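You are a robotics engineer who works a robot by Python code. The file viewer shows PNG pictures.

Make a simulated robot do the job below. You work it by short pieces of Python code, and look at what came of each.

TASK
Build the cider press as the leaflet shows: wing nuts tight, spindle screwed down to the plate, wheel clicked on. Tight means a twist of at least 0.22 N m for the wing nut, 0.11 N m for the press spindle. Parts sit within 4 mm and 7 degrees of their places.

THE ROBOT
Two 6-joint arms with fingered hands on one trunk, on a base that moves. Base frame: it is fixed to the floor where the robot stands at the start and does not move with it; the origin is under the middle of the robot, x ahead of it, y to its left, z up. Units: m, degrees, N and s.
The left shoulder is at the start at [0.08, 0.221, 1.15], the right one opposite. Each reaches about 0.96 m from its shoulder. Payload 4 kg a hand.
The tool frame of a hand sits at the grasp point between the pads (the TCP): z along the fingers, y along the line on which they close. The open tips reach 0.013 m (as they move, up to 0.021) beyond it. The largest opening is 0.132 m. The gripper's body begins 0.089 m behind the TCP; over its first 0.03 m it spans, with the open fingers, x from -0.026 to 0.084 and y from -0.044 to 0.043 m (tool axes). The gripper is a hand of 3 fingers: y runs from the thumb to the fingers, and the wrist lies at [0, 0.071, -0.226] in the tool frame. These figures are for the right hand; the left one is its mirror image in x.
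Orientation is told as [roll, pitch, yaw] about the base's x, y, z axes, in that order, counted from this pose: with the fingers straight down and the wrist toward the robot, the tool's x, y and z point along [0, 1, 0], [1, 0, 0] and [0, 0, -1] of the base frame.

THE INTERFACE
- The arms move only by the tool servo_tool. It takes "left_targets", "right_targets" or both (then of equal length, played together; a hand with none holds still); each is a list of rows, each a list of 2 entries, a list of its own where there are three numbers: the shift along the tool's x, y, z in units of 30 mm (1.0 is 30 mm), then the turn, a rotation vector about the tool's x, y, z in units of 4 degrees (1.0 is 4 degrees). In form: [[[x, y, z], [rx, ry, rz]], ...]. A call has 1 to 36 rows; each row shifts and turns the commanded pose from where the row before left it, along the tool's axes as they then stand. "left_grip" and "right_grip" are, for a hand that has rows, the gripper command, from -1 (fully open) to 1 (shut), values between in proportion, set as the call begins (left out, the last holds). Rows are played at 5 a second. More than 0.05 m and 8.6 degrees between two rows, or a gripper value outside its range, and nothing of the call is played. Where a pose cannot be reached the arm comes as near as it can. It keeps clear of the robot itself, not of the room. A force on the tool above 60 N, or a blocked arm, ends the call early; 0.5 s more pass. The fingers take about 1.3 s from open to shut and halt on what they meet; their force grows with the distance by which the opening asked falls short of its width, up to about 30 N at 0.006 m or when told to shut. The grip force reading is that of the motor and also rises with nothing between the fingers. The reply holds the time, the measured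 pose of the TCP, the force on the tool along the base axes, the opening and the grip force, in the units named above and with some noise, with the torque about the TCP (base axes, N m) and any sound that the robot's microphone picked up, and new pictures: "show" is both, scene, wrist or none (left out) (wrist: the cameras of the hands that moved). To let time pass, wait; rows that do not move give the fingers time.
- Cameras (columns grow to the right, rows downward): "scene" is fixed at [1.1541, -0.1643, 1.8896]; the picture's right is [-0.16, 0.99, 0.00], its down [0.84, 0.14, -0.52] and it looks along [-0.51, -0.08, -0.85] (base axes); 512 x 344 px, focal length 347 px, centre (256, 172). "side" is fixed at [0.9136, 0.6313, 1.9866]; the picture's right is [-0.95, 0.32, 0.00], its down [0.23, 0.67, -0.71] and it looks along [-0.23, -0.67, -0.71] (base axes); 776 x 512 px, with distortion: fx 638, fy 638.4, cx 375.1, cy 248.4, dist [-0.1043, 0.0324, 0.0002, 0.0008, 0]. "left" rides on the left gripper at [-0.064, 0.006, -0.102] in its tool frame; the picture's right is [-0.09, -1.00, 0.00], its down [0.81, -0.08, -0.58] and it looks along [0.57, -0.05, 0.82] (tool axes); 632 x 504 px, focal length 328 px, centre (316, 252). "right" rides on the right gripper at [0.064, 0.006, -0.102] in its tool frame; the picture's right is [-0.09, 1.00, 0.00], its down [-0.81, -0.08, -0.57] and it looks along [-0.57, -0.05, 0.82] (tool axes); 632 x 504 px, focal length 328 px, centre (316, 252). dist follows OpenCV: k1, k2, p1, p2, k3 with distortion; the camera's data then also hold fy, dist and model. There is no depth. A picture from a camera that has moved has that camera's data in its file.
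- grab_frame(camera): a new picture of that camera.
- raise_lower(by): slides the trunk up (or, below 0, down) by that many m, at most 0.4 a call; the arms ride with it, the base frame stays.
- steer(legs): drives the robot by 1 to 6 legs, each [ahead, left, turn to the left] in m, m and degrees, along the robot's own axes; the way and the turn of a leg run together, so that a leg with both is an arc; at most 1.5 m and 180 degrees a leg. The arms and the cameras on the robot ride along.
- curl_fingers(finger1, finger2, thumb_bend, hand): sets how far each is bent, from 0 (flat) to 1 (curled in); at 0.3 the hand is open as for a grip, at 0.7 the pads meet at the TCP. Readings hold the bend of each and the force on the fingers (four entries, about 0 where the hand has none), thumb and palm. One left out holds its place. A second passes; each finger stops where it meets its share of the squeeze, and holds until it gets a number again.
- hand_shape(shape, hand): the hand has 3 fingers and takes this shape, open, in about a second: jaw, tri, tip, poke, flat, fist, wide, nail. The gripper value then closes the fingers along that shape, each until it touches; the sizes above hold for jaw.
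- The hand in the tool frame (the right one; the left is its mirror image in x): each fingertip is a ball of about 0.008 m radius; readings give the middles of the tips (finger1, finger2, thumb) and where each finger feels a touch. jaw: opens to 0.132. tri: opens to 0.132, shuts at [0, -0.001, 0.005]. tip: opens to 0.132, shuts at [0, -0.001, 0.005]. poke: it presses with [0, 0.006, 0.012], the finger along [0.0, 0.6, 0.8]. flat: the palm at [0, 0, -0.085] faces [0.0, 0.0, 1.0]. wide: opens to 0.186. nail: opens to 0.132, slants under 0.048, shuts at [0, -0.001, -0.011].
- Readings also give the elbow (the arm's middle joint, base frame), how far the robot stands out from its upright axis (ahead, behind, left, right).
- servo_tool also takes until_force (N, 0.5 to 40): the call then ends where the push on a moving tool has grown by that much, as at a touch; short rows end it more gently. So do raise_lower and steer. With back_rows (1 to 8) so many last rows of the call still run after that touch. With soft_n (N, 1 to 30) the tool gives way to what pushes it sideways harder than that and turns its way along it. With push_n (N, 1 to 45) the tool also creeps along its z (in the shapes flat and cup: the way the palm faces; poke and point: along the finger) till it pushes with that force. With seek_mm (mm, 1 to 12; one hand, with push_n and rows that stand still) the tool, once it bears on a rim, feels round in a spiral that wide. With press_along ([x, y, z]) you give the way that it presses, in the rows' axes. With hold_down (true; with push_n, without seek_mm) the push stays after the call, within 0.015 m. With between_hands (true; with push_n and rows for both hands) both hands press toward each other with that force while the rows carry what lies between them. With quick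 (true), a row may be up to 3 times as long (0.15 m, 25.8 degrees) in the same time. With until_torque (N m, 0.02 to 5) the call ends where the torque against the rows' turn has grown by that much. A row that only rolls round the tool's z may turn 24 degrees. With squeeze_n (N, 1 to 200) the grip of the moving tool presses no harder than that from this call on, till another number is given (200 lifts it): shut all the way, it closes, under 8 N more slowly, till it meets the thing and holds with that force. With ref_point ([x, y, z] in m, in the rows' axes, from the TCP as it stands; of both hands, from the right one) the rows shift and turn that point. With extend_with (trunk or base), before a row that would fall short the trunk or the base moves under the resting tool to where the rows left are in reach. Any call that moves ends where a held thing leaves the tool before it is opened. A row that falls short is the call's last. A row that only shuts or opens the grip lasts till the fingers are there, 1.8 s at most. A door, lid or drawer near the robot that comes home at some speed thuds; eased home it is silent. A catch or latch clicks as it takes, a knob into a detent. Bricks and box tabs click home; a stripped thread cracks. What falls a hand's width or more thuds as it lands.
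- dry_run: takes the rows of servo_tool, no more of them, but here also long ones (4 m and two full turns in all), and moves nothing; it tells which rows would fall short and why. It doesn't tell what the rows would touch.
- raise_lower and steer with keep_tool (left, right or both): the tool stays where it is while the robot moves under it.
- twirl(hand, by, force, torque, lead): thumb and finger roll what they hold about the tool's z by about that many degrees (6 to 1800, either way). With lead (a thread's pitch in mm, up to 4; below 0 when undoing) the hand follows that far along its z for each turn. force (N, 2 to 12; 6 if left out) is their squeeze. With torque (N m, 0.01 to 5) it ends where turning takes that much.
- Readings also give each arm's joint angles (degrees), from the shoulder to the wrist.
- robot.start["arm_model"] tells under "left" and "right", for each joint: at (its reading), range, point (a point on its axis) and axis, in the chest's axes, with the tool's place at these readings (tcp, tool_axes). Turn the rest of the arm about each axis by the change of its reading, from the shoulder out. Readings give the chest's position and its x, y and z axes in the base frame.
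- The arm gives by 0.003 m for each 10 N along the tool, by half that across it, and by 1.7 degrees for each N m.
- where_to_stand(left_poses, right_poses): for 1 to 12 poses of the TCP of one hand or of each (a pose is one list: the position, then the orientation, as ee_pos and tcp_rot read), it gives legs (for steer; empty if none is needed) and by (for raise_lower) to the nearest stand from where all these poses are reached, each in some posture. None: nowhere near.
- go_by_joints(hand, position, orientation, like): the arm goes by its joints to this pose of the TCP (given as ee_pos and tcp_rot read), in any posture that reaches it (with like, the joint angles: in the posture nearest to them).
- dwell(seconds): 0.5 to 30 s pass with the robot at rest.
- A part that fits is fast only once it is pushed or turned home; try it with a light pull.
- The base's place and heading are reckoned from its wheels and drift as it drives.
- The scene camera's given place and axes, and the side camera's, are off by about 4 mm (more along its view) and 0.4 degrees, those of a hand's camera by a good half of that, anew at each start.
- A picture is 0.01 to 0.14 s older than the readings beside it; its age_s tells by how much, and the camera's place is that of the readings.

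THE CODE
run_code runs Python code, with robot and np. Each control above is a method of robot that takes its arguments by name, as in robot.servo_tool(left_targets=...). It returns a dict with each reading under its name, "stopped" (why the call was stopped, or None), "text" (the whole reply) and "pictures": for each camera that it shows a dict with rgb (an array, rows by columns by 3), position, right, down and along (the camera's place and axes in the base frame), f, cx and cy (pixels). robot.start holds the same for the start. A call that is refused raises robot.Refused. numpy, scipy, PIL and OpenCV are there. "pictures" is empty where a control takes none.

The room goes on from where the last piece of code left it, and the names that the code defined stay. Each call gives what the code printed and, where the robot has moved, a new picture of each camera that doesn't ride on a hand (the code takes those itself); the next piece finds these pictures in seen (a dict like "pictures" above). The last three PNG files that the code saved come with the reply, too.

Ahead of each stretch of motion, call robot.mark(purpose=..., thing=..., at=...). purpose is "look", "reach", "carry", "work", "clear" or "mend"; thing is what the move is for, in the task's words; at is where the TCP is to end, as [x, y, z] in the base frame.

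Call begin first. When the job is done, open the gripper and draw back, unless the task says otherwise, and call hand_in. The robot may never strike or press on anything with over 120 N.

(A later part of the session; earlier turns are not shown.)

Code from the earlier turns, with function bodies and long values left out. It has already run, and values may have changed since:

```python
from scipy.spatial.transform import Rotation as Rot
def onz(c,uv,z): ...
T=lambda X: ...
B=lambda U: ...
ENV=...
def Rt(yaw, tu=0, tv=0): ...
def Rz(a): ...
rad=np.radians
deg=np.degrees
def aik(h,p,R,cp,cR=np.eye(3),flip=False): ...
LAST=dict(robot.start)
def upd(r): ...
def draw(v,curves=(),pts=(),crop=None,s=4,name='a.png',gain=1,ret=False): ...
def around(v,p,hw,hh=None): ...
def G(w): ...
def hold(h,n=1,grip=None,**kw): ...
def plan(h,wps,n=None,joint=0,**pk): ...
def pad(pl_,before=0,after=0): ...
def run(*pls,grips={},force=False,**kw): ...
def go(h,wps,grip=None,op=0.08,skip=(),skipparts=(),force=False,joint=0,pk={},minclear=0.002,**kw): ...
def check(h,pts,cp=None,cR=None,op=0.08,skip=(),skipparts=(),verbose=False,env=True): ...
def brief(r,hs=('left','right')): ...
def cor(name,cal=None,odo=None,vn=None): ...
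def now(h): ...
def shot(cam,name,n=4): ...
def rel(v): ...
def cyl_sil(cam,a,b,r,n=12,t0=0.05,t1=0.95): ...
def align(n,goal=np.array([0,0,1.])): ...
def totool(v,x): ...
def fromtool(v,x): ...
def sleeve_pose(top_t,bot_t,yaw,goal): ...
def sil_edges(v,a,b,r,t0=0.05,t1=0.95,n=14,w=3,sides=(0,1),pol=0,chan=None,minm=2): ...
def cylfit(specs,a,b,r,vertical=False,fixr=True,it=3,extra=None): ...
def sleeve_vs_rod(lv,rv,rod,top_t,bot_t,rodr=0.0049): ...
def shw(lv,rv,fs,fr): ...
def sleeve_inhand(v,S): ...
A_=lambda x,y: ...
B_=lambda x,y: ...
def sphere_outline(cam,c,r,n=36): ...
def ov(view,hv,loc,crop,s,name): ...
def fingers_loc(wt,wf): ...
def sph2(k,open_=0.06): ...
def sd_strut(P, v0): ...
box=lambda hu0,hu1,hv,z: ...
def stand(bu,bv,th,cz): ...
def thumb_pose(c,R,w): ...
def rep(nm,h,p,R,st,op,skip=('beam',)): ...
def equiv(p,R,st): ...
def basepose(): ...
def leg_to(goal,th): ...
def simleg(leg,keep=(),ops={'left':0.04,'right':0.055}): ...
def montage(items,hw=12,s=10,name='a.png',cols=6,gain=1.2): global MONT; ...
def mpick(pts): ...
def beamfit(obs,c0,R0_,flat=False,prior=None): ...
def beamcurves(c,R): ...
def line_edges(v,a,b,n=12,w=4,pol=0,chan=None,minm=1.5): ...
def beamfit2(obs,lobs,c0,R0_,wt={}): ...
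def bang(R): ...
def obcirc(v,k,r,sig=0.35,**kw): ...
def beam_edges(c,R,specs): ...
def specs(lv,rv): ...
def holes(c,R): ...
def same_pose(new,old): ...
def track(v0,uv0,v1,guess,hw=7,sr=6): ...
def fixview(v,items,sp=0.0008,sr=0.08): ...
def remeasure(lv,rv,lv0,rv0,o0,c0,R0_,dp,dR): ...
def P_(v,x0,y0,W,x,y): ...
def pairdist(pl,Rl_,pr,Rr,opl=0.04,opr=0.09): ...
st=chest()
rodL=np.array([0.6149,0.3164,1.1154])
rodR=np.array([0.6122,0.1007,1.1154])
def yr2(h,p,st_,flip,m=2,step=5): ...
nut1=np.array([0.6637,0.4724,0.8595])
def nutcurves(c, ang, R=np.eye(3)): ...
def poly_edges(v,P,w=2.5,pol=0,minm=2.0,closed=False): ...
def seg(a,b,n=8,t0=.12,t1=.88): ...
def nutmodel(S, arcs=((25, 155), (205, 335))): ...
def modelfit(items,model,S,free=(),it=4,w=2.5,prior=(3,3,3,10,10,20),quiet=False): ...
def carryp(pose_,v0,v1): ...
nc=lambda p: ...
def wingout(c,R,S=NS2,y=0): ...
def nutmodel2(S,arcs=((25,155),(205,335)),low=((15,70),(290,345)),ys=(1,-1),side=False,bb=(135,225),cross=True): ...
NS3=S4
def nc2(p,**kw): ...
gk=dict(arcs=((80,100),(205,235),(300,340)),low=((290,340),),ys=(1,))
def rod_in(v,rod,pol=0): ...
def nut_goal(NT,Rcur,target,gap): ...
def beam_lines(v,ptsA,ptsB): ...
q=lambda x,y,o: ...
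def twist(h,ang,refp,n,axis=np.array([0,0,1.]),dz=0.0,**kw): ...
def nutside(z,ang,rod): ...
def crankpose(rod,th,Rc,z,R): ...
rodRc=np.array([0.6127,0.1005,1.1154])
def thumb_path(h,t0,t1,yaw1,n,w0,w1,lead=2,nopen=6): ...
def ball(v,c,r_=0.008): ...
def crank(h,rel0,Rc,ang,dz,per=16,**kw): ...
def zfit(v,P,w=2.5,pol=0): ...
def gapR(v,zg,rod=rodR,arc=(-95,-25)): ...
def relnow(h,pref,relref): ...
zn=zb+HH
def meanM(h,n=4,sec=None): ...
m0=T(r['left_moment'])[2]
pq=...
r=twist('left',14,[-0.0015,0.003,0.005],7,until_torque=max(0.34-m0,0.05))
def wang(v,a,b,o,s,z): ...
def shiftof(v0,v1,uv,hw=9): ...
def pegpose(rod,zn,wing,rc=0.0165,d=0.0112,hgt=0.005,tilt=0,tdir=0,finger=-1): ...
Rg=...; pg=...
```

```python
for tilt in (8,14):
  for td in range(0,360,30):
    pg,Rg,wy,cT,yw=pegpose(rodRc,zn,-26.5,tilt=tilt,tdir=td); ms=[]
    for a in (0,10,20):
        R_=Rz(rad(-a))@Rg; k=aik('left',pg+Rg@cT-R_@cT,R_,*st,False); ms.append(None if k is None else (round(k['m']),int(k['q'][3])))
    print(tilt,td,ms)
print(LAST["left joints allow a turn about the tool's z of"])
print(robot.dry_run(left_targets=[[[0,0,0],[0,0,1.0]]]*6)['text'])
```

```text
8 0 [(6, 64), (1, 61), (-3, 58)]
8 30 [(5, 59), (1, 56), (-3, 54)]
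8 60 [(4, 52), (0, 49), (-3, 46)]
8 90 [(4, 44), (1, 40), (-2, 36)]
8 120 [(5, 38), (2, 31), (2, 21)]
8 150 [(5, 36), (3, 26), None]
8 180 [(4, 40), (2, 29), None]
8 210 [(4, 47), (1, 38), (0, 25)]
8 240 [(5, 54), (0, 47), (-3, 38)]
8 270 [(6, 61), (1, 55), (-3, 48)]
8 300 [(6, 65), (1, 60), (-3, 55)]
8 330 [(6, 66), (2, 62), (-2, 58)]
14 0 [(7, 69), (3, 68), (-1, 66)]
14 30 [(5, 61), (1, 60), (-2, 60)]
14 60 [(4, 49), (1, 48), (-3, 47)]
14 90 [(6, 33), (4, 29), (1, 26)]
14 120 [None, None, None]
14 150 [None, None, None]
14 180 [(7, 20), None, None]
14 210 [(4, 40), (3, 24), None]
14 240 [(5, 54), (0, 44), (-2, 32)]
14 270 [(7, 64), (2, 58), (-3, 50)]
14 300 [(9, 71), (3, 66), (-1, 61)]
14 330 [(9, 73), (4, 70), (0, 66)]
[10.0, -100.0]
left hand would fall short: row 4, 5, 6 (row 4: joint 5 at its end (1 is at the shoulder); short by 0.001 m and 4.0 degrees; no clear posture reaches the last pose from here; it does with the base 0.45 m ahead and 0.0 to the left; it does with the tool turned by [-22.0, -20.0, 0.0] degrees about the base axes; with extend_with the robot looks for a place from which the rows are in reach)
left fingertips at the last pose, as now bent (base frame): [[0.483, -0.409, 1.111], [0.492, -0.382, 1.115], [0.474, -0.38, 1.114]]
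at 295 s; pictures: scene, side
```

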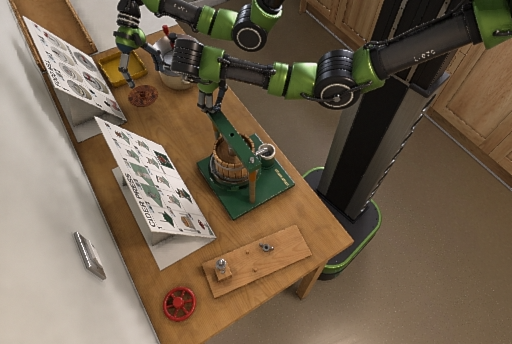

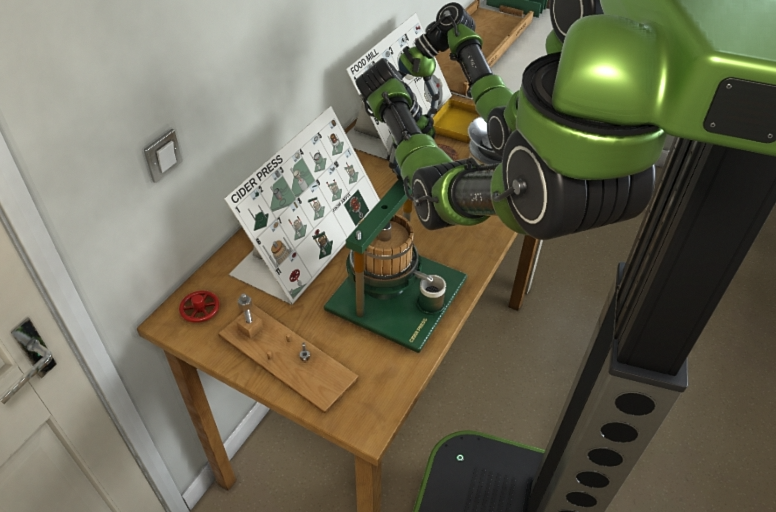

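```python
pg,Rg,wy,cT,yw=pegpose(rodRc,zn,-26.5,rc=0.015,d=0.0114,hgt=0.006); print(yw,wy)
# nut in the tool frame, from the last picture (hand springs back a little when the side force goes)
pn,Rn=now('left'); nutT=np.array([-0.0042,0.0038,0.0050]); cN=pn+Rn@nutT
pg=cN+[0,0,0.006]-Rg@cT; print(pg-pn)
A=plan('left',[(pg,Rg)],n=3); pad(A,1,0)
r=run(A,grips={'left':G(wy)}); print(r['left_finger forces'],r['left_fingertips'])
shot('left','l66'); shot('right','r79')
draw('l66',[],crop=(207,104,447,324),s=5,name='b.png',gain=1.4)
draw('r79',[],crop=around('r77',rodR+[0,0,0.0],54,38),s=10,name='a.png',gain=1.2)
```

```text
29.304946551918572 0.019718902558729323
[0.0026 0.0031 0.0052]
left T [0.6118 0.1066 1.1224] [-0.1  0.2 29.2] F [-1.5 -1.4 -0.1] M [-0.012 -0.029  0.01 ] w 0.0193 gf 0.1 q [ -53   42    0   58   40 -110   81]
  at [0.6115 0.1039 1.1218] [-0.21  0.39 28.8 ] err mm [ 0.6 -2.9  0.1]
[0.1, 0.1, 0.0, 0.1, 2.1, 0.0] [[-0.0131, 0.0162, 0.0048], [0.012, 0.0067, 0.0019], [0.0003, -0.0165, 0.0022]]
b.png crop (207, 104) scale 5
a.png crop (322, 357) scale 10
at 298 s; pictures: scene, side, b.png, a.png
```

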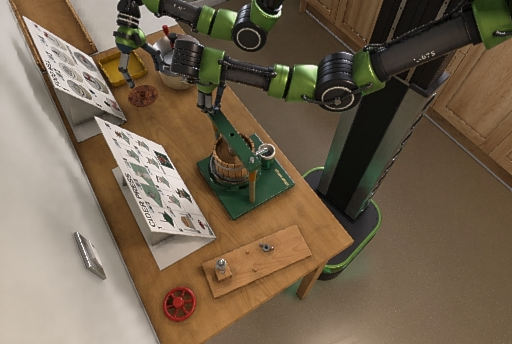

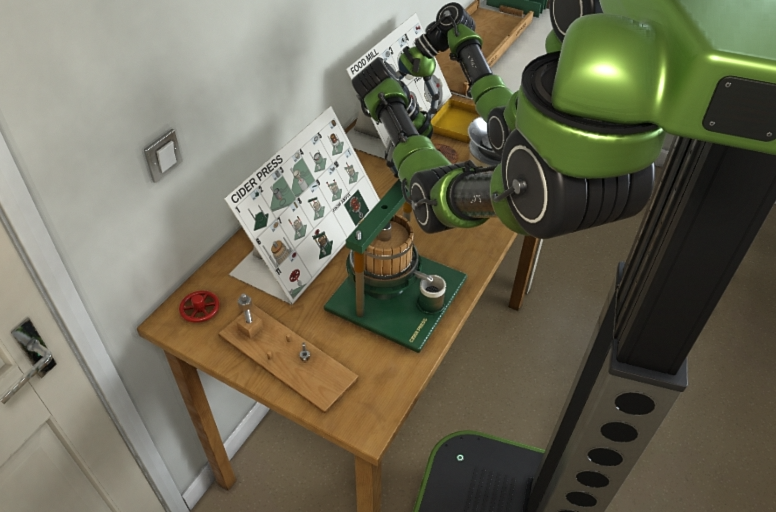

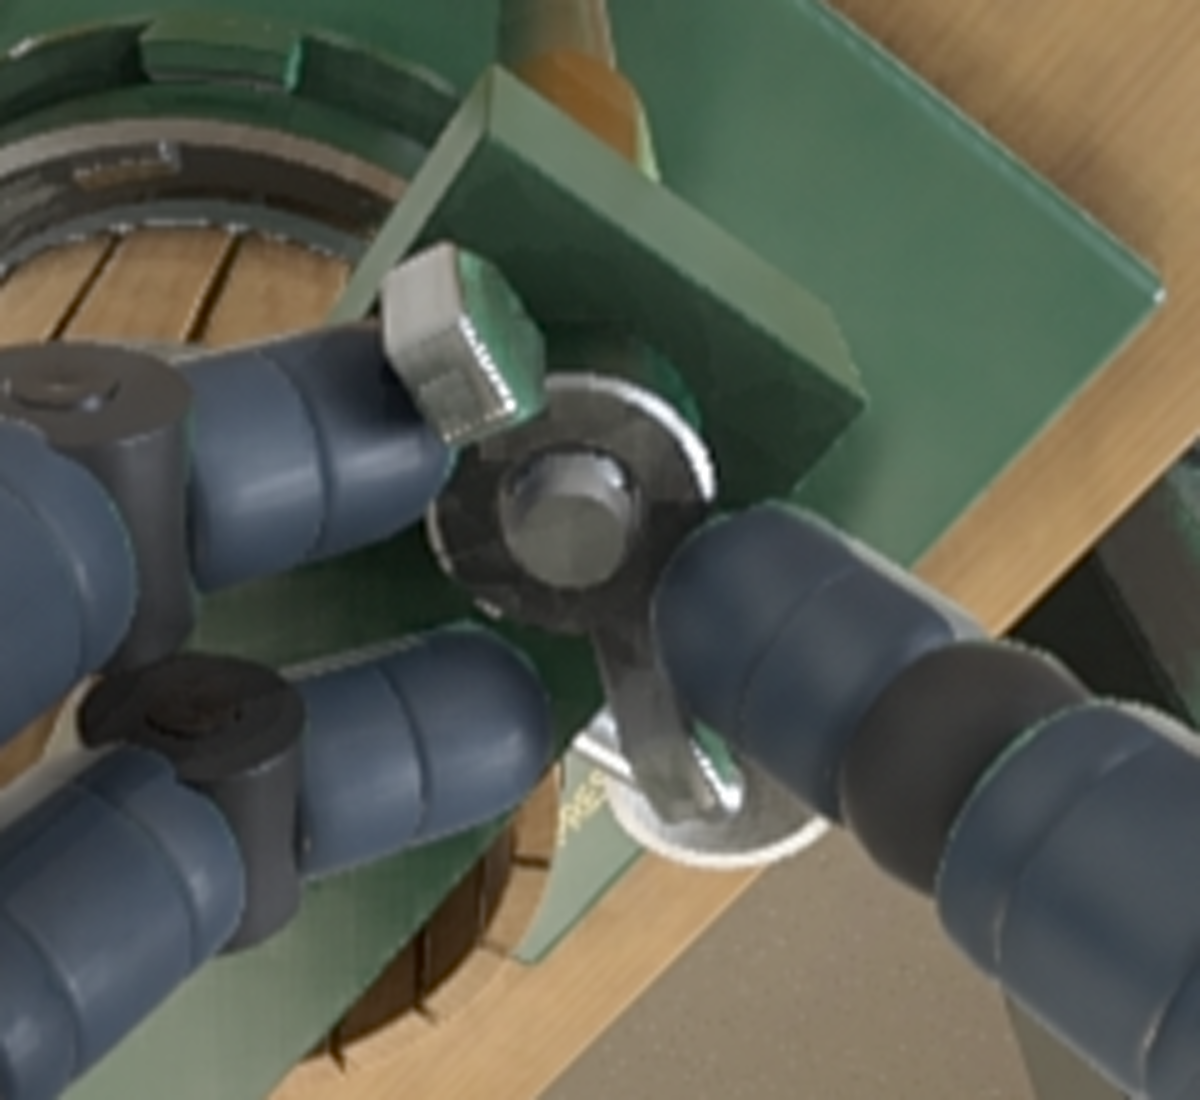

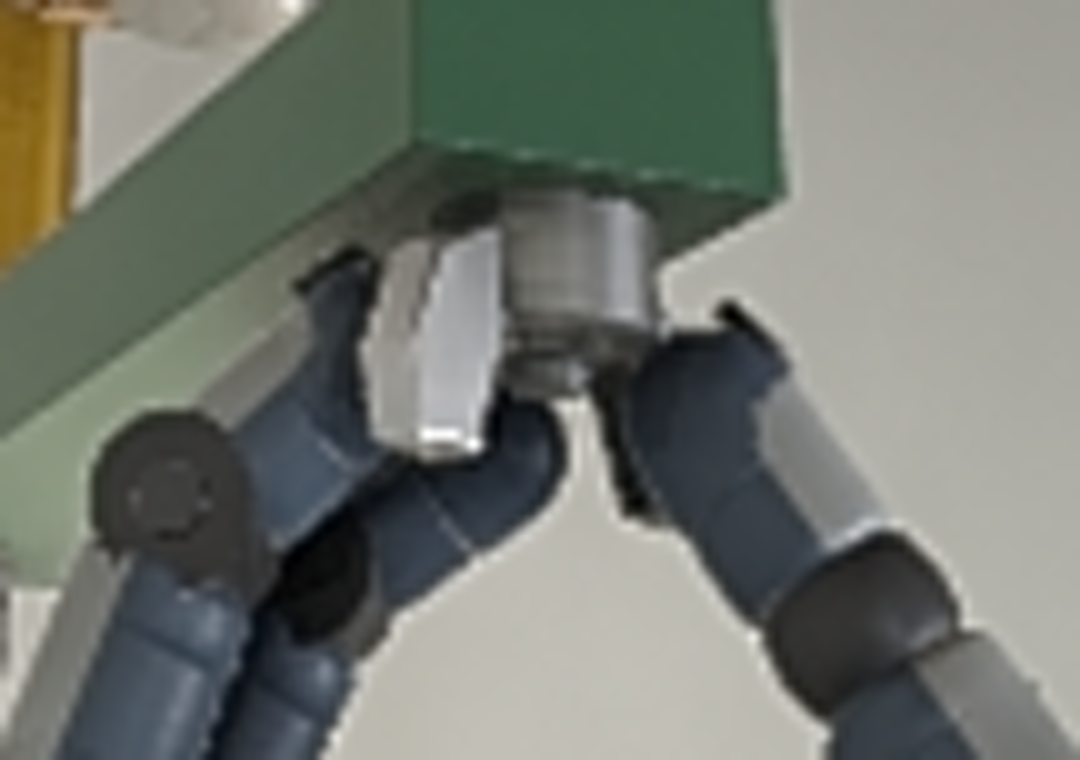

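```python
print(wang('l66',(480,375),(700,795),(207,104),5,zn+0.013))
r=twist('left',16,[-0.0055,0.0003,0.0042],9,until_torque=0.33)
print(r['left_fingertips'],r.get('left_touch'))
shot('left','l67'); shot('right','r80')
draw('l67',[],crop=(207,104,447,324),s=5,name='b.png',gain=1.4)
draw('r80',[],crop=around('r77',rodR+[0,0,0.0],54,38),s=10,name='a.png',gain=1.2)
```

```text
(np.float64(-30.3), np.float64(0.0378), array([0.6121, 0.0992, 1.124 ]), array([-0.0043, -0.0016,  0.0108]))
STOPPED: stopped in row 9 (left hand): the torque grew by the amount asked; the commanded pose is now the measured one
left T [0.6131 0.1054 1.1219] [-0.2  0.5 15.3] F [-3.5 -3.4  1.4] M [-0.006 -0.022  0.34 ] w 0.0186 gf 0.1 q [ -53   46    0   51   37 -115   68]
[8.5, 0.1, 0.0, 0.0, 13.0, 0.1]
[[-0.0121, 0.0181, 0.0051], [0.012, 0.0067, 0.0019], [0.0001, -0.0158, 0.003]] [[-0.0148, 0.0145, 0.0051], None, [0.0046, -0.0121, 0.0029]]
b.png crop (207, 104) scale 5
a.png crop (322, 357) scale 10
at 301 s; pictures: scene, side, b.png, a.png
```

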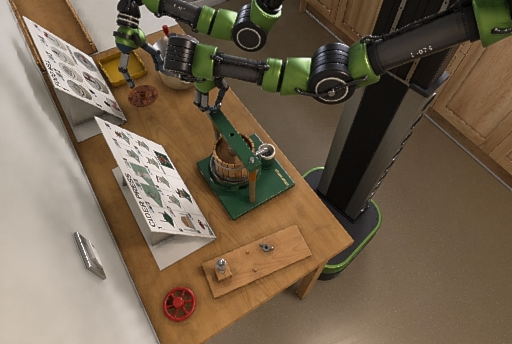

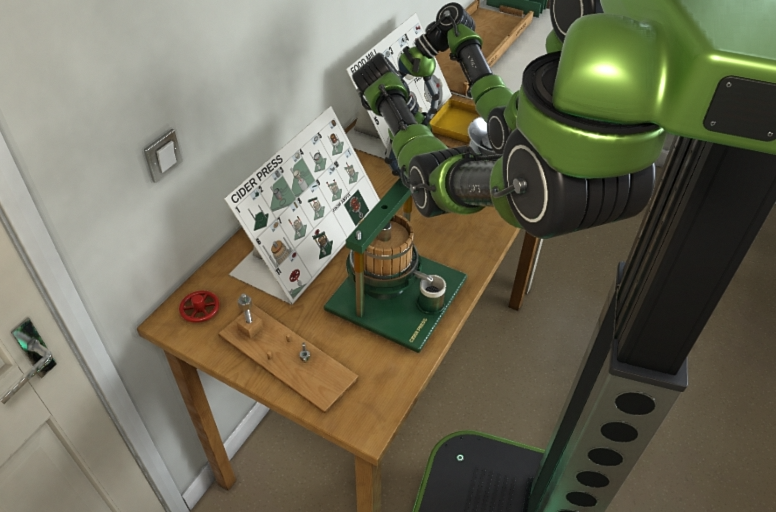

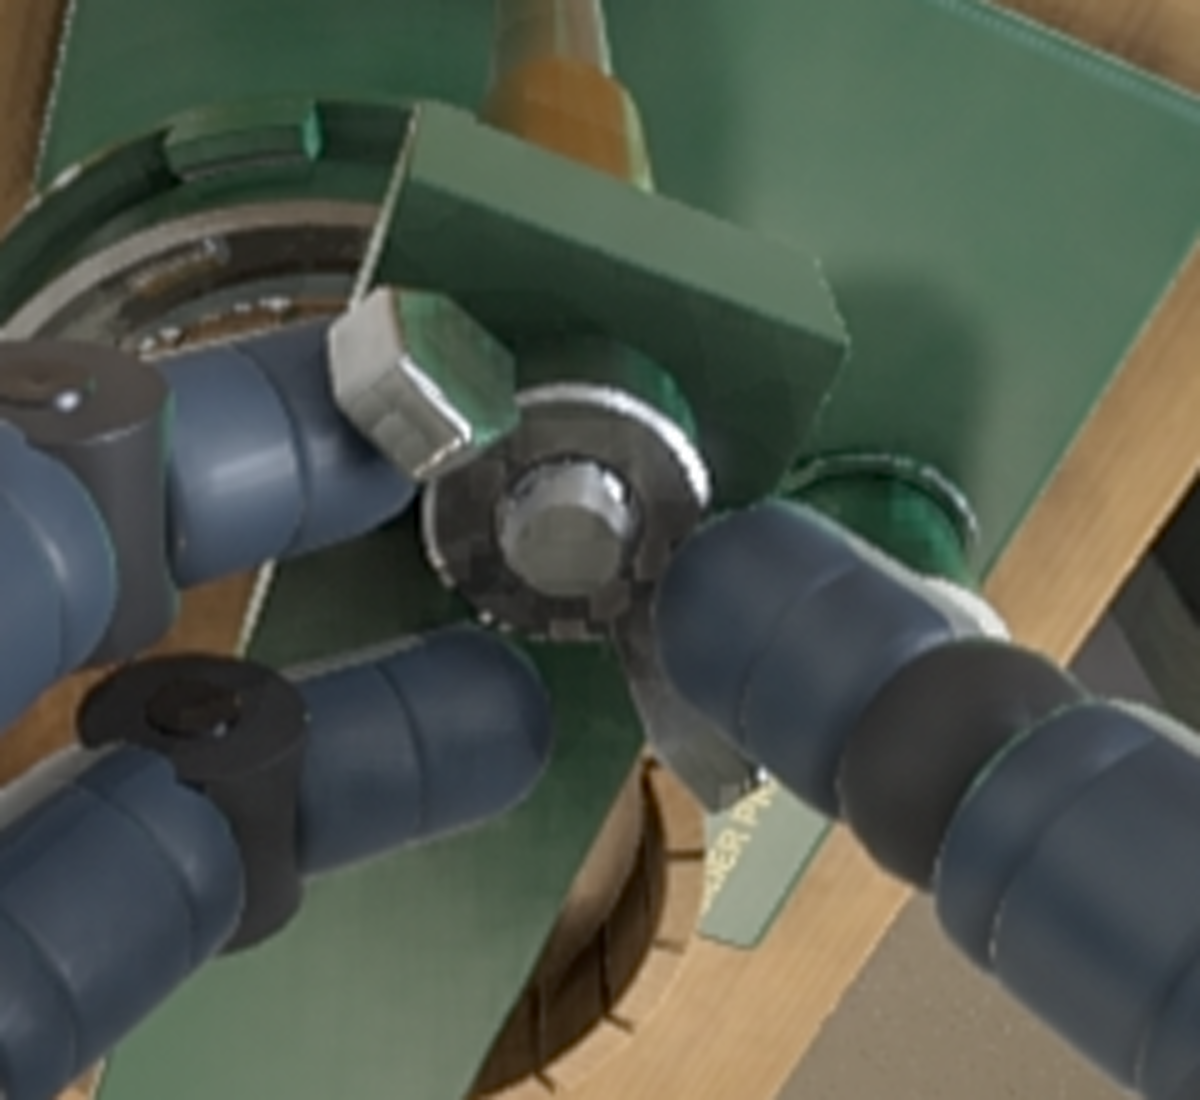

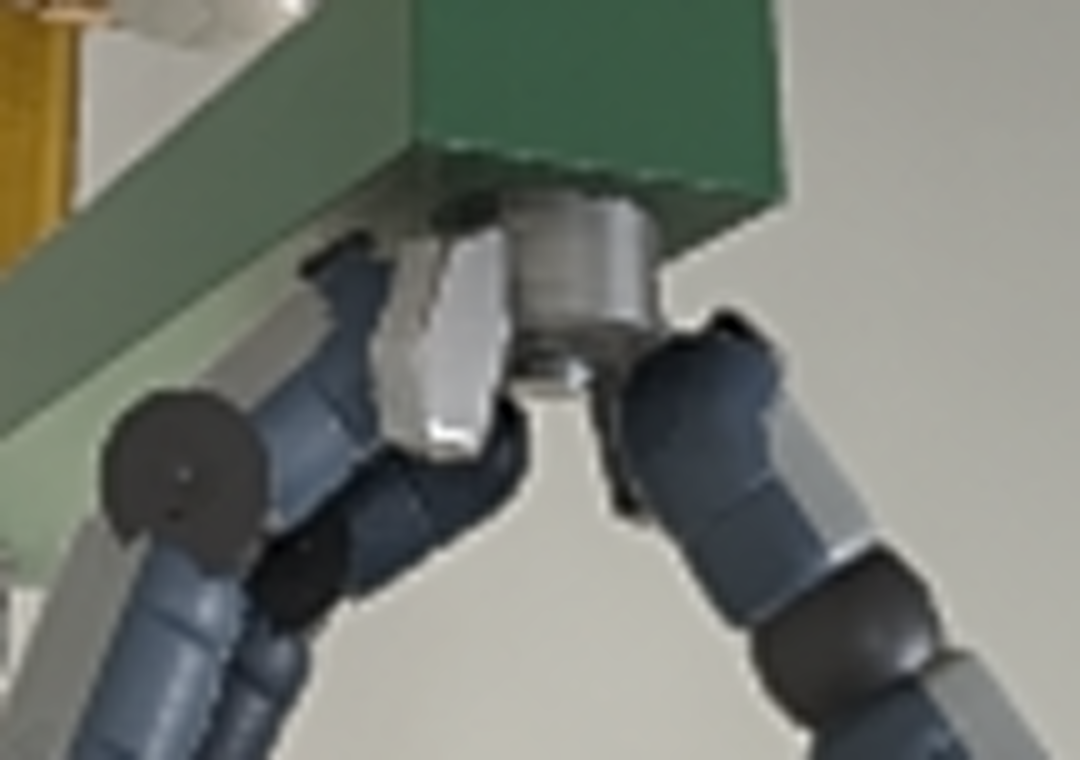

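```python
print(wang('l67',(432,415),(745,785),(207,104),5,zn+0.013))
_,pq=modelfit([dict(views=['l50'],c=nut1,R=Rz(rad(125.7-180)),kw=dict(low=(),bb=(179,181)),prior=(2,2,.1,.1,.1,20))],nutmodel2,NS3,it=5); print(pq[0][0],deg(np.arctan2(pq[0][1][1,0],pq[0][1][0,0]))+180)
for z in (0.864,0.89,0.915,0.95,1.0,1.05,1.1,1.16): print(z,yr2('left',np.array([nut1[0],nut1[1],z]),st,False,m=3))
ENV['nutR']=lambda P:np.maximum(np.hypot(P[:,0]-rodR[0],P[:,1]-rodR[1])-0.024,P[:,2]-1.125)
pn,Rn=now('left'); R1=Rt(38)
pre1=np.array([nut1[0],nut1[1],0.905])-R1@np.array([0,0.0022,0])
w=[(pn+[0,0,0.035],Rt(35)),(np.array([0.625,0.25,1.18]),Rt(80)),(np.array([0.64,0.42,1.15]),Rt(90)),(np.array([0.66,0.47,1.02]),Rt(68)),(pre1,R1)]
A=plan('left',w); pad(A,2,0); check('left',A['pts'],op=0.042,verbose=True)
```

```text
(np.float64(-32.4), np.float64(0.038), array([0.613 , 0.1001, 1.124 ]), array([-0.0036, -0.0018,  0.0104]))
n 119 med 0.31 {}
[0.6652 0.4738 0.8612] 125.4694566643058
0.864 [(np.int64(30), np.int64(160)), (np.int64(180), np.int64(310))]
0.89 [(np.int64(180), np.int64(520))]
0.915 [(np.int64(10), np.int64(160)), (np.int64(180), np.int64(330))]
0.95 [(np.int64(40), np.int64(160)), (np.int64(180), np.int64(295))]
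1.0 [(np.int64(60), np.int64(160)), (np.int64(180), np.int64(280))]
1.05 [(np.int64(70), np.int64(160)), (np.int64(180), np.int64(270))]
1.1 [(np.int64(80), np.int64(155)), (np.int64(180), np.int64(255))]
1.16 [(np.int64(95), np.int64(155)), (np.int64(185), np.int64(245))]
0 [0.614 0.104 1.121] [ -53.   46.    0.   48.   37. -115.   67.] 0 (-0.005, 'nutR', 'fing')
1 [0.614 0.104 1.121] [ -53.   46.    0.   48.   37. -115.   67.] 0 (-0.005, 'nutR', 'fing')
2 [0.614 0.104 1.127] [ -53.   46.    0.   51.   38. -114.   71.] 1 (-0.005, 'nutR', 'fing')
3 [0.614 0.104 1.138] [ -52.   44.    0.   56.   40. -113.   78.] 2 (0.001, 'nutR', 'fing')
4 [0.614 0.106 1.149] [ -52.   42.    0.   60.   41. -111.   85.] 4 (0.011, 'nutR', 'fing')
5 [0.615 0.115 1.156] [ -51.   40.    0.   66.   42. -110.   91.] 5 (0.018, 'nutR', 'fing')
6 [0.616 0.132 1.161] [ -50.   37.    0.   72.   43. -109.   97.] 6 (0.023, 'nutR', 'fing')
7 [0.617 0.152 1.164] [ -48.   34.    0.   78.   43. -109.  102.] 6 (0.027, 'nutR', 'fing')
8 [0.619 0.172 1.167] [ -46.   32.    0.   83.   42. -108.  107.] 7 (0.03, 'nutR', 'fing')
9 [0.621 0.192 1.171] [ -44.   29.    0.   88.   42. -107.  112.] 8 (0.034, 'nutR', 'fing')
10 [0.622 0.212 1.174] [ -43.   27.    0.   92.   41. -106.  116.] 9 (0.046, 'nutR', 'fing')
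11 [0.624 0.233 1.177] [ -41.   25.    0.   96.   40. -105.  120.] 10 (0.05, 'leaf', 'fing')
12 [0.626 0.257 1.177] [ -38.   23.    0.   99.   40. -105.  123.] 10 (0.051, 'rods', 'fing')
13 [0.628 0.287 1.173] [ -35.   20.    0.  102.   40. -105.  123.] 10 (0.043, 'rods', 'fing')
14 [0.631 0.319 1.168] [ -31.   18.    0.  104.   40. -106.  122.] 9 (0.044, 'rods', 'fing')
15 [0.634 0.352 1.162] [ -28.   17.    0.  106.   41. -107.  120.] 8 (0.035, 'rods', 'fing')
16 [0.637 0.385 1.156] [ -23.   15.    0.  107.   42. -108.  119.] 7 (0.044, 'rods', 'fing')
17 [0.64  0.412 1.143] [ -20.   14.    0.  106.   42. -108.  115.] 7 (0.055, 'rods', 'fing')
18 [0.645 0.431 1.12 ] [ -18.   14.    0.  102.   43. -109.  108.] 6 (0.056, 'beam', 'fing')
19 [0.649 0.443 1.09 ] [ -16.   14.    0.   97.   43. -109.  100.] 6 (0.056, 'beam', 'fing')
20 [0.654 0.455 1.059] [ -15.   14.    0.   91.   42. -109.   91.] 6 (0.059, 'beam', 'fing')
21 [0.658 0.464 1.03 ] [ -14.   15.    0.   85.   40. -109.   82.] 6 (0.07, 'beam', 'fing')
22 [0.66  0.469 1.003] [ -13.   17.    0.   78.   38. -109.   74.] 6 (0.081, 'beam', 'fing')
23 [0.661 0.47  0.979] [ -14.   18.    0.   72.   36. -109.   66.] 6 (0.088, 'rods', 'fing')
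24 [0.661 0.471 0.955] [ -14.   20.    0.   65.   33. -108.   58.] 7 (0.091, 'rods', 'fing')
25 [0.662 0.471 0.931] [ -15.   22.    0.   58.   30. -107.   50.] 8 (0.086, 'spindle', 'fing')
26 [0.662 0.471 0.913] [ -15.   25.    0.   51.   28. -105.   44.] 10 (0.08, 'table', 'fing')
27 [0.662 0.471 0.905] [ -15.   26.    0.   47.   26. -104.   41.] 11 (0.072, 'table', 'fing')
left rows 28 margin 0 max dq 9 clear (-0.005, 'nutR', 'fing', 0) q end [ -15.   26.    0.   47.   26. -104.   41.]
at 301 s; pictures: none, as the robot has not moved
```

```python
nut1=np.array([0.6645,0.4731,0.8595]); R1=Rt(36)
pre1=np.array([nut1[0],nut1[1],0.905])-R1@np.array([0,0.0022,0])
w=[(pn+[0,0,0.035],Rt(42)),(np.array([0.625,0.25,1.18]),Rt(84)),(np.array([0.64,0.42,1.15]),Rt(92)),(np.array([0.66,0.47,1.02]),Rt(68)),(pre1,R1)]
A=plan('left',w,dstep=7.4,step=0.04); pad(A,1,0); check('left',A['pts'][3:],op=0.042)
robot.mark(purpose='reach',thing='wing nut',at=[float(x) for x in B(np.array([pre1[0],pre1[1],0.864]))])
r=run(A,grips={'left':G(0.042)}); print(r['left_fingertips'])
shot('left','l68'); shot('right','r81')
_,pq=modelfit([dict(views=['l68'],c=nut1,R=Rz(rad(125.6-180)),kw=dict(low=()),prior=(3,3,.05,.05,.05,20))],nutmodel2,NS3,it=6,w=4); aw=deg(np.arctan2(pq[0][1][1,0],pq[0][1][0,0])); print(pq[0][0],aw,totool('l68',pq[0][0]))
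draw('l68',[nc2(pq[0],low=())],crop=around('l68',pq[0][0],130,100),s=4,name='a.png',gain=1.2)
draw('r81',[],crop=(290,335,420,440),s=8,name='b.png',gain=1.2)
```

```text
left rows 21 margin 5 max dq 11 clear (0.008, 'nutR', 'fing', 0) q end [ -15.   26.    0.   47.   25. -104.   40.]
left T [0.6649 0.4705 0.9037] [-0.1  0.3 36. ] F [ 0.6  0.2 -0.4] M [ 0.001 -0.014  0.   ] w 0.0417 gf 0.1 q [ -16   26    0   47   26 -105   40]
  at [0.6656 0.4688 0.9045] [-0.09  0.3  35.67] err mm [ 2.9 -3.  -0.5]
[[-0.0115, 0.0288, 0.0049], [0.0115, 0.0289, 0.0048], [-0.0004, -0.0298, 0.0038]]
n 141 med 0.48 {}
[0.6645 0.4719 0.8595] -54.64432017388159 [0.0032 0.0011 0.045 ]
a.png crop (186, 88) scale 4
b.png crop (290, 335) scale 8
at 308 s; pictures: scene, side, a.png, b.png
```

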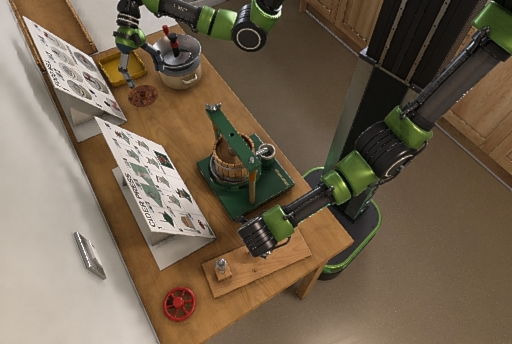

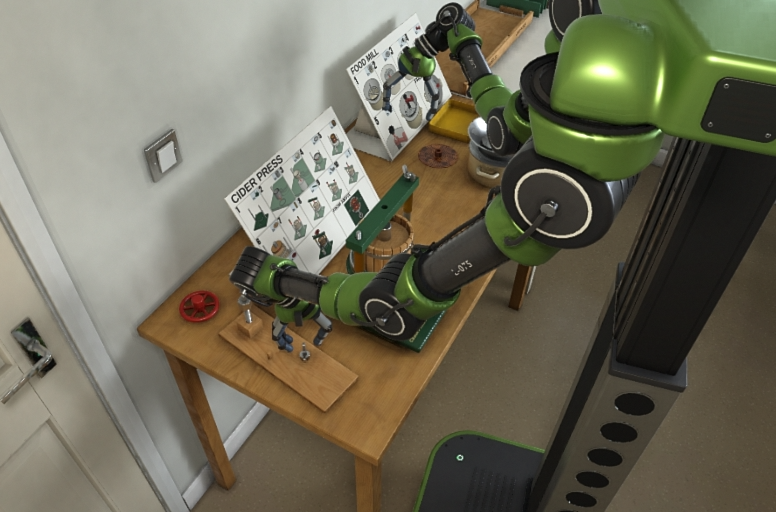

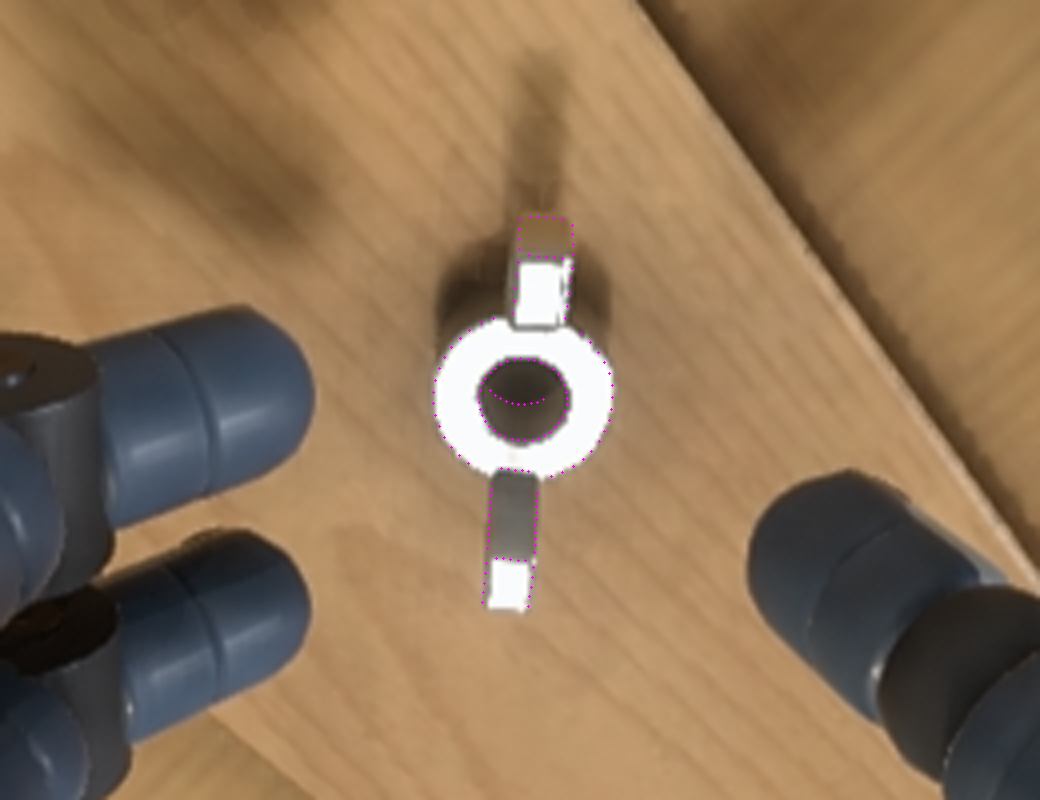

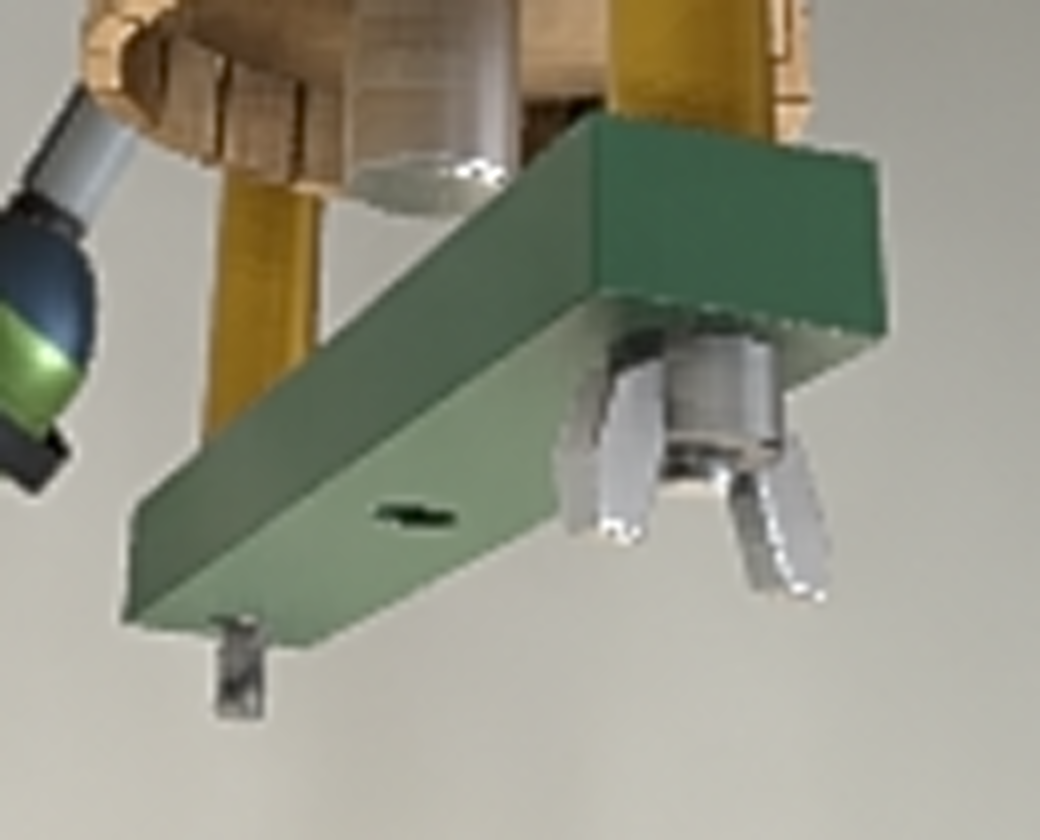

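```python
pegs=[onz(cor('l49'),(562/1.8,128/1.8),0.86),onz(cor('l49'),(531/1.8,33/1.8),0.86)]; print(pegs)
p0,R0_=rel('l68'); Rg=Rt(35); goal=pq[0][0]-Rg@np.array([0.0003,0.0019,0.0040]); d=goal-p0; print(d)
S=sph2(aik('left',goal,Rg,*st,False),0.042)
print('peg clearance',[min(np.linalg.norm(s[0]-np.array([q_[0],q_[1],min(s[0][2],0.87)]))-s[1]-0.005 for s in S).round(4) for q_ in pegs])
pn,Rn=now('left')
r=go('left',[(pn+d*[1,1,0.6],Rg),(pn+d,Rg)],op=0.042,pk=dict(step=0.010,rnd=0.008),until_force=3)
shot('left','l69')
_,pq9=modelfit([dict(views=['l69'],c=pq[0][0],R=pq[0][1],kw=dict(),prior=(3,3,.05,.05,.05,20))],nutmodel2,NS3,it=6,w=4); print(pq9[0][0],totool('l69',pq9[0][0]))
draw('l69',[nc2(pq9[0])],crop=(183,126,443,326),s=4,name='a.png',gain=1.2)
```

```text
[array([0.7188, 0.4527, 0.86  ]), array([0.7277, 0.5107, 0.86  ])]
[-0.0025  0.0017 -0.041 ]
peg clearance [np.float64(0.0211), np.float64(0.0247)]
left rows 6 margin 11 max dq 4 clear (0.031, 'table', 'fing', 5) q end [-16.  33.   0.  28.  24. -94.  34.]
STOPPED: stopped in row 6 (left hand): the force on the tool changed by as much as was asked; the commanded pose now lies on the row's line, as far along as the tool got
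left T [0.662  0.4755 0.8643] [-0.1 -0.2 35.1] F [-0.1 -0.2  2.3] M [-0.058  0.025  0.01 ] w 0.0417 gf 0.1 q [-16  31   0  31  24 -95  34]
  at [0.6642 0.4742 0.8658] [-0.04 -0.13 34.84] err mm [1.1 3.6 2.3]
n 122 med 0.47 {}
[0.665  0.4731 0.8599] [-0.0014  0.0001  0.0059]
a.png crop (183, 126) scale 4
at 310 s; pictures: scene, side, a.png
```

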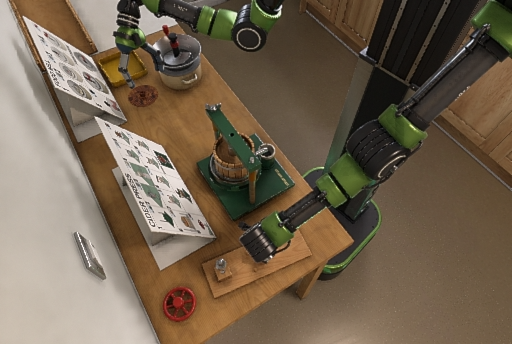

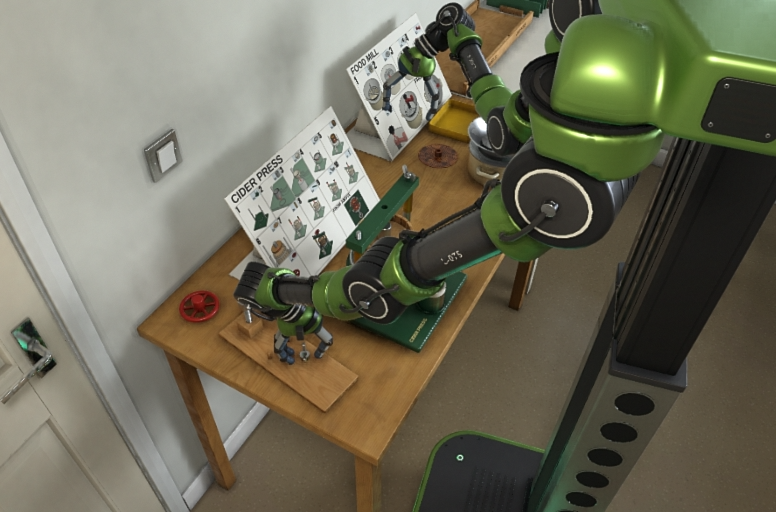

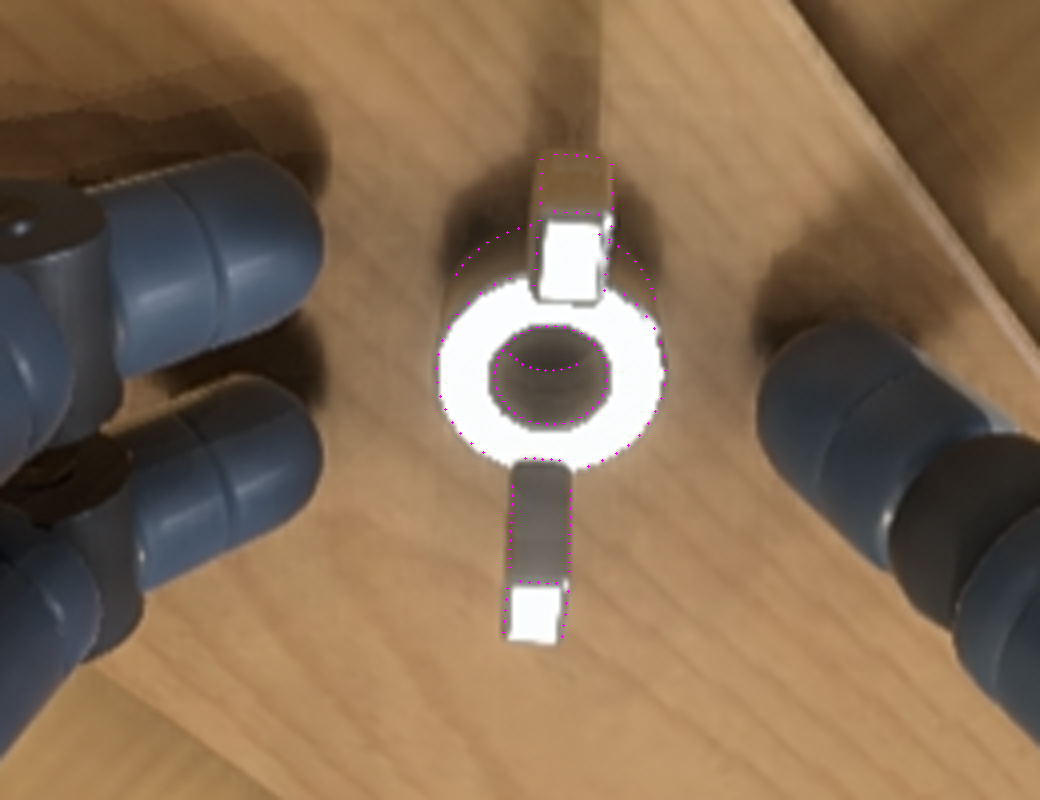

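```python
rows=[[[-0.0018/0.03,-0.0020/0.03,-0.0005/0.03],[0,0,0]]]+[[[0,0,0],[0,0,0]]]*8
r=upd(robot.servo_tool(left_targets=rows,left_grip=1.0,squeeze_n=15)); brief(r,('left',))
print(r['left_finger forces'],r['left_fingertips'],r.get('left_touch'))
shot('left','l70')
p70,R70=rel('l70')
_,pq=modelfit([dict(views=['l70'],c=p70+R70@np.array([0.0005,0.0017,0.0045]),R=Rz(rad(-54+4)),kw=gk,prior=(1,1,.1,10,10,20))],nutmodel2,NS3,it=6,w=4); N70=pq[0]
print(totool('l70',N70[0]),R70.T@N70[1][:,2],R70.T@N70[1][:,0],N70[1][:,2])
draw('l70',[nc2(N70,**gk)],crop=(207,124,427,324),s=5,name='a.png',gain=1.2)
```

```text
left T [0.6634 0.4729 0.8652] [-0.1 -0.3 35.1] F [0.  0.6 0.5] M [-0.001  0.014 -0.01 ] w 0.0154 gf 13.0 q [-16  31   0  32  24 -95  35]
[5.2, 6.9, 0.1, 0.1, 10.3, 0.0] [[-0.0124, 0.0141, 0.0052], [0.0127, 0.0152, 0.0049], [-0.0001, -0.0139, 0.0032]] [[-0.0073, 0.0104, 0.0055], [0.008, 0.0103, 0.0062], [-0.0008, -0.0074, 0.0033]]
n 86 med 0.27 {}
[0.0005 0.0037 0.0044] [ 0.005   0.0584 -0.9983] [-0.9952  0.0976  0.0007] [0.0407 0.0369 0.9985]
a.png crop (207, 124) scale 5
at 313 s; pictures: scene, side, a.png
```

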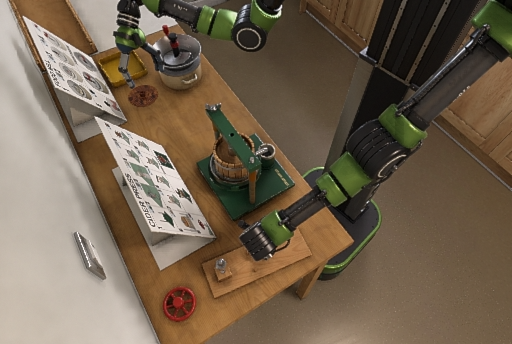

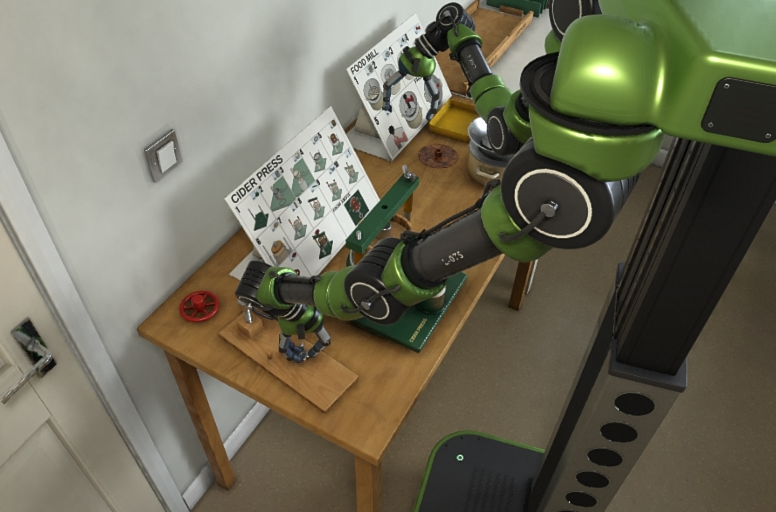

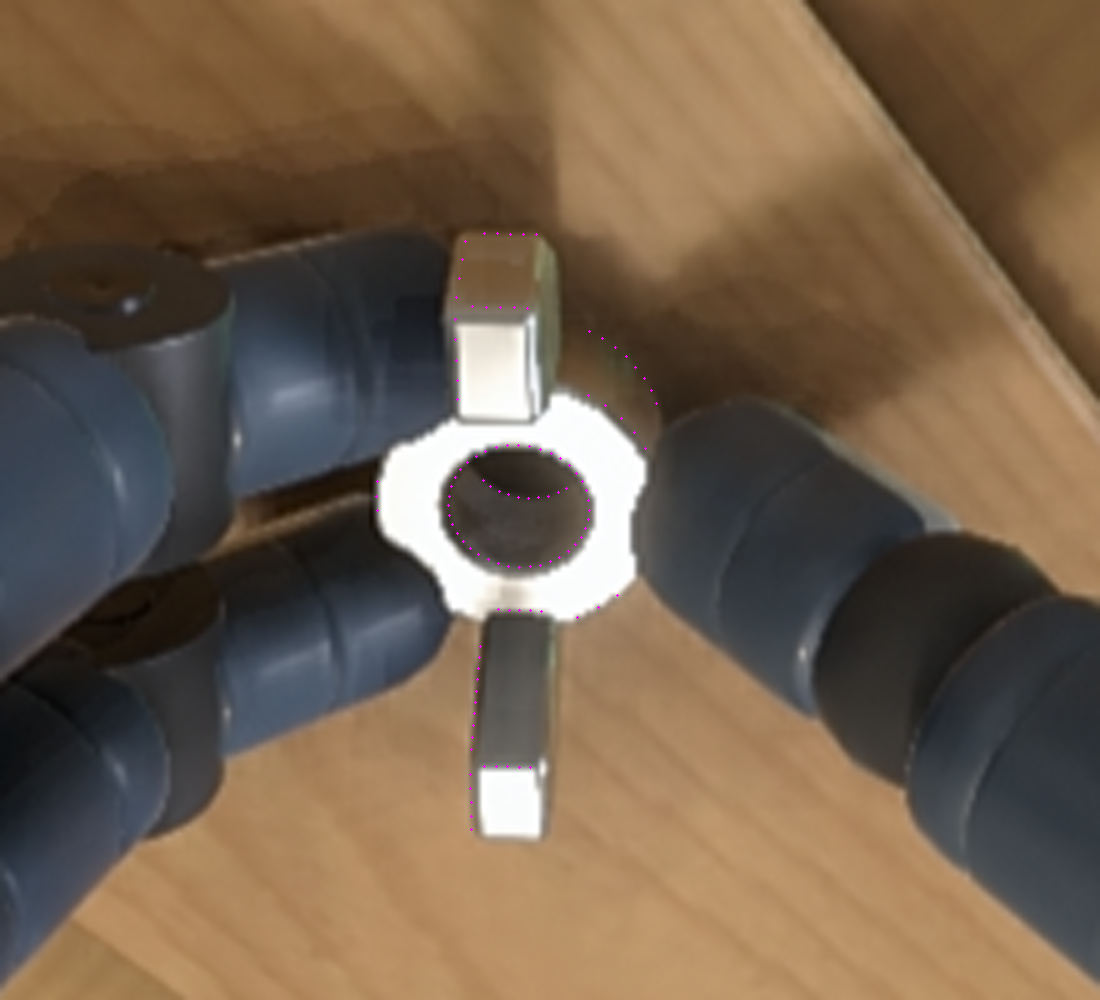

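```python
NT=(np.array([0.0005,0.0037,0.0044]),R70.T@N70[1])
Rh=Rt(75); Rh=align(Rh@np.array([0.008,0.05,-1]))@Rh
hov=rodL-Rh@np.array([0,-0.009,0.036])
pn,Rn=now('left')
w=[(pn+[0,0,0.035],Rt(37)),(np.array([0.66,0.468,1.02]),Rt(70)),(np.array([0.645,0.43,1.15]),Rt(90)),(hov+[0.005,0.035,0.008],Rt(80)),(hov,Rh)]
A=plan('left',w); check('left',A['pts'],op=0.016,verbose=True)
for tilt in (0,): rep('place','left',rodL+[0,0,0.008],Rh,st,0.016,skip=())
```

```text
0 [0.663 0.47  0.883] [ -16.   28.    0.   40.   25. -100.   38.] 15 (0.05, 'table', 'fing')
1 [0.663 0.47  0.91 ] [ -15.   24.    0.   52.   28. -105.   45.] 10 (0.077, 'table', 'fing')
2 [0.662 0.469 0.934] [ -15.   21.    0.   60.   31. -107.   53.] 8 (0.089, 'spindle', 'fing')
3 [0.662 0.469 0.957] [ -14.   19.    0.   67.   34. -108.   61.] 7 (0.094, 'beam', 'palm')
4 [0.661 0.469 0.98 ] [ -14.   17.    0.   74.   37. -109.   68.] 6 (0.092, 'rods', 'fing')
5 [0.66  0.468 1.004] [ -14.   16.    0.   80.   39. -109.   76.] 6 (0.086, 'beam', 'fing')
6 [0.658 0.464 1.03 ] [ -14.   15.    0.   86.   41. -109.   84.] 6 (0.075, 'beam', 'fing')
7 [0.655 0.456 1.06 ] [ -15.   14.    0.   92.   42. -109.   93.] 6 (0.067, 'beam', 'fing')
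8 [0.652 0.447 1.093] [ -16.   14.    0.   98.   43. -109.  101.] 6 (0.066, 'beam', 'fing')
9 [0.648 0.436 1.123] [ -17.   14.    0.  103.   43. -109.  109.] 6 (0.069, 'beam', 'fing')
10 [0.641 0.418 1.145] [ -19.   14.    0.  106.   43. -110.  114.] 5 (0.066, 'beam', 'fing')
11 [0.633 0.391 1.155] [ -23.   15.    0.  107.   43. -110.  116.] 5 (0.052, 'rods', 'fing')
12 [0.624 0.359 1.156] [ -28.   16.    0.  107.   42. -111.  116.] 4 (0.033, 'rods', 'fing')
13 [0.619 0.335 1.154] [ -31.   17.    0.  105.   41. -111.  116.] 4 (0.025, 'rods', 'fing')
14 [0.617 0.323 1.152] [ -33.   17.    0.  104.   40. -111.  115.] 4 (0.022, 'rods', 'fing')
left rows 15 margin 4 max dq 11 clear (0.022, 'rods', 'fing', 14) q end [ -33.   17.    0.  104.   40. -111.  115.]
place [ -34   16    0  100   39 -107  113] 8 {'rods': (0.002, 'fing'), 'beam': (0.012, 'fing')}
at 313 s; pictures: none, as the robot has not moved
```

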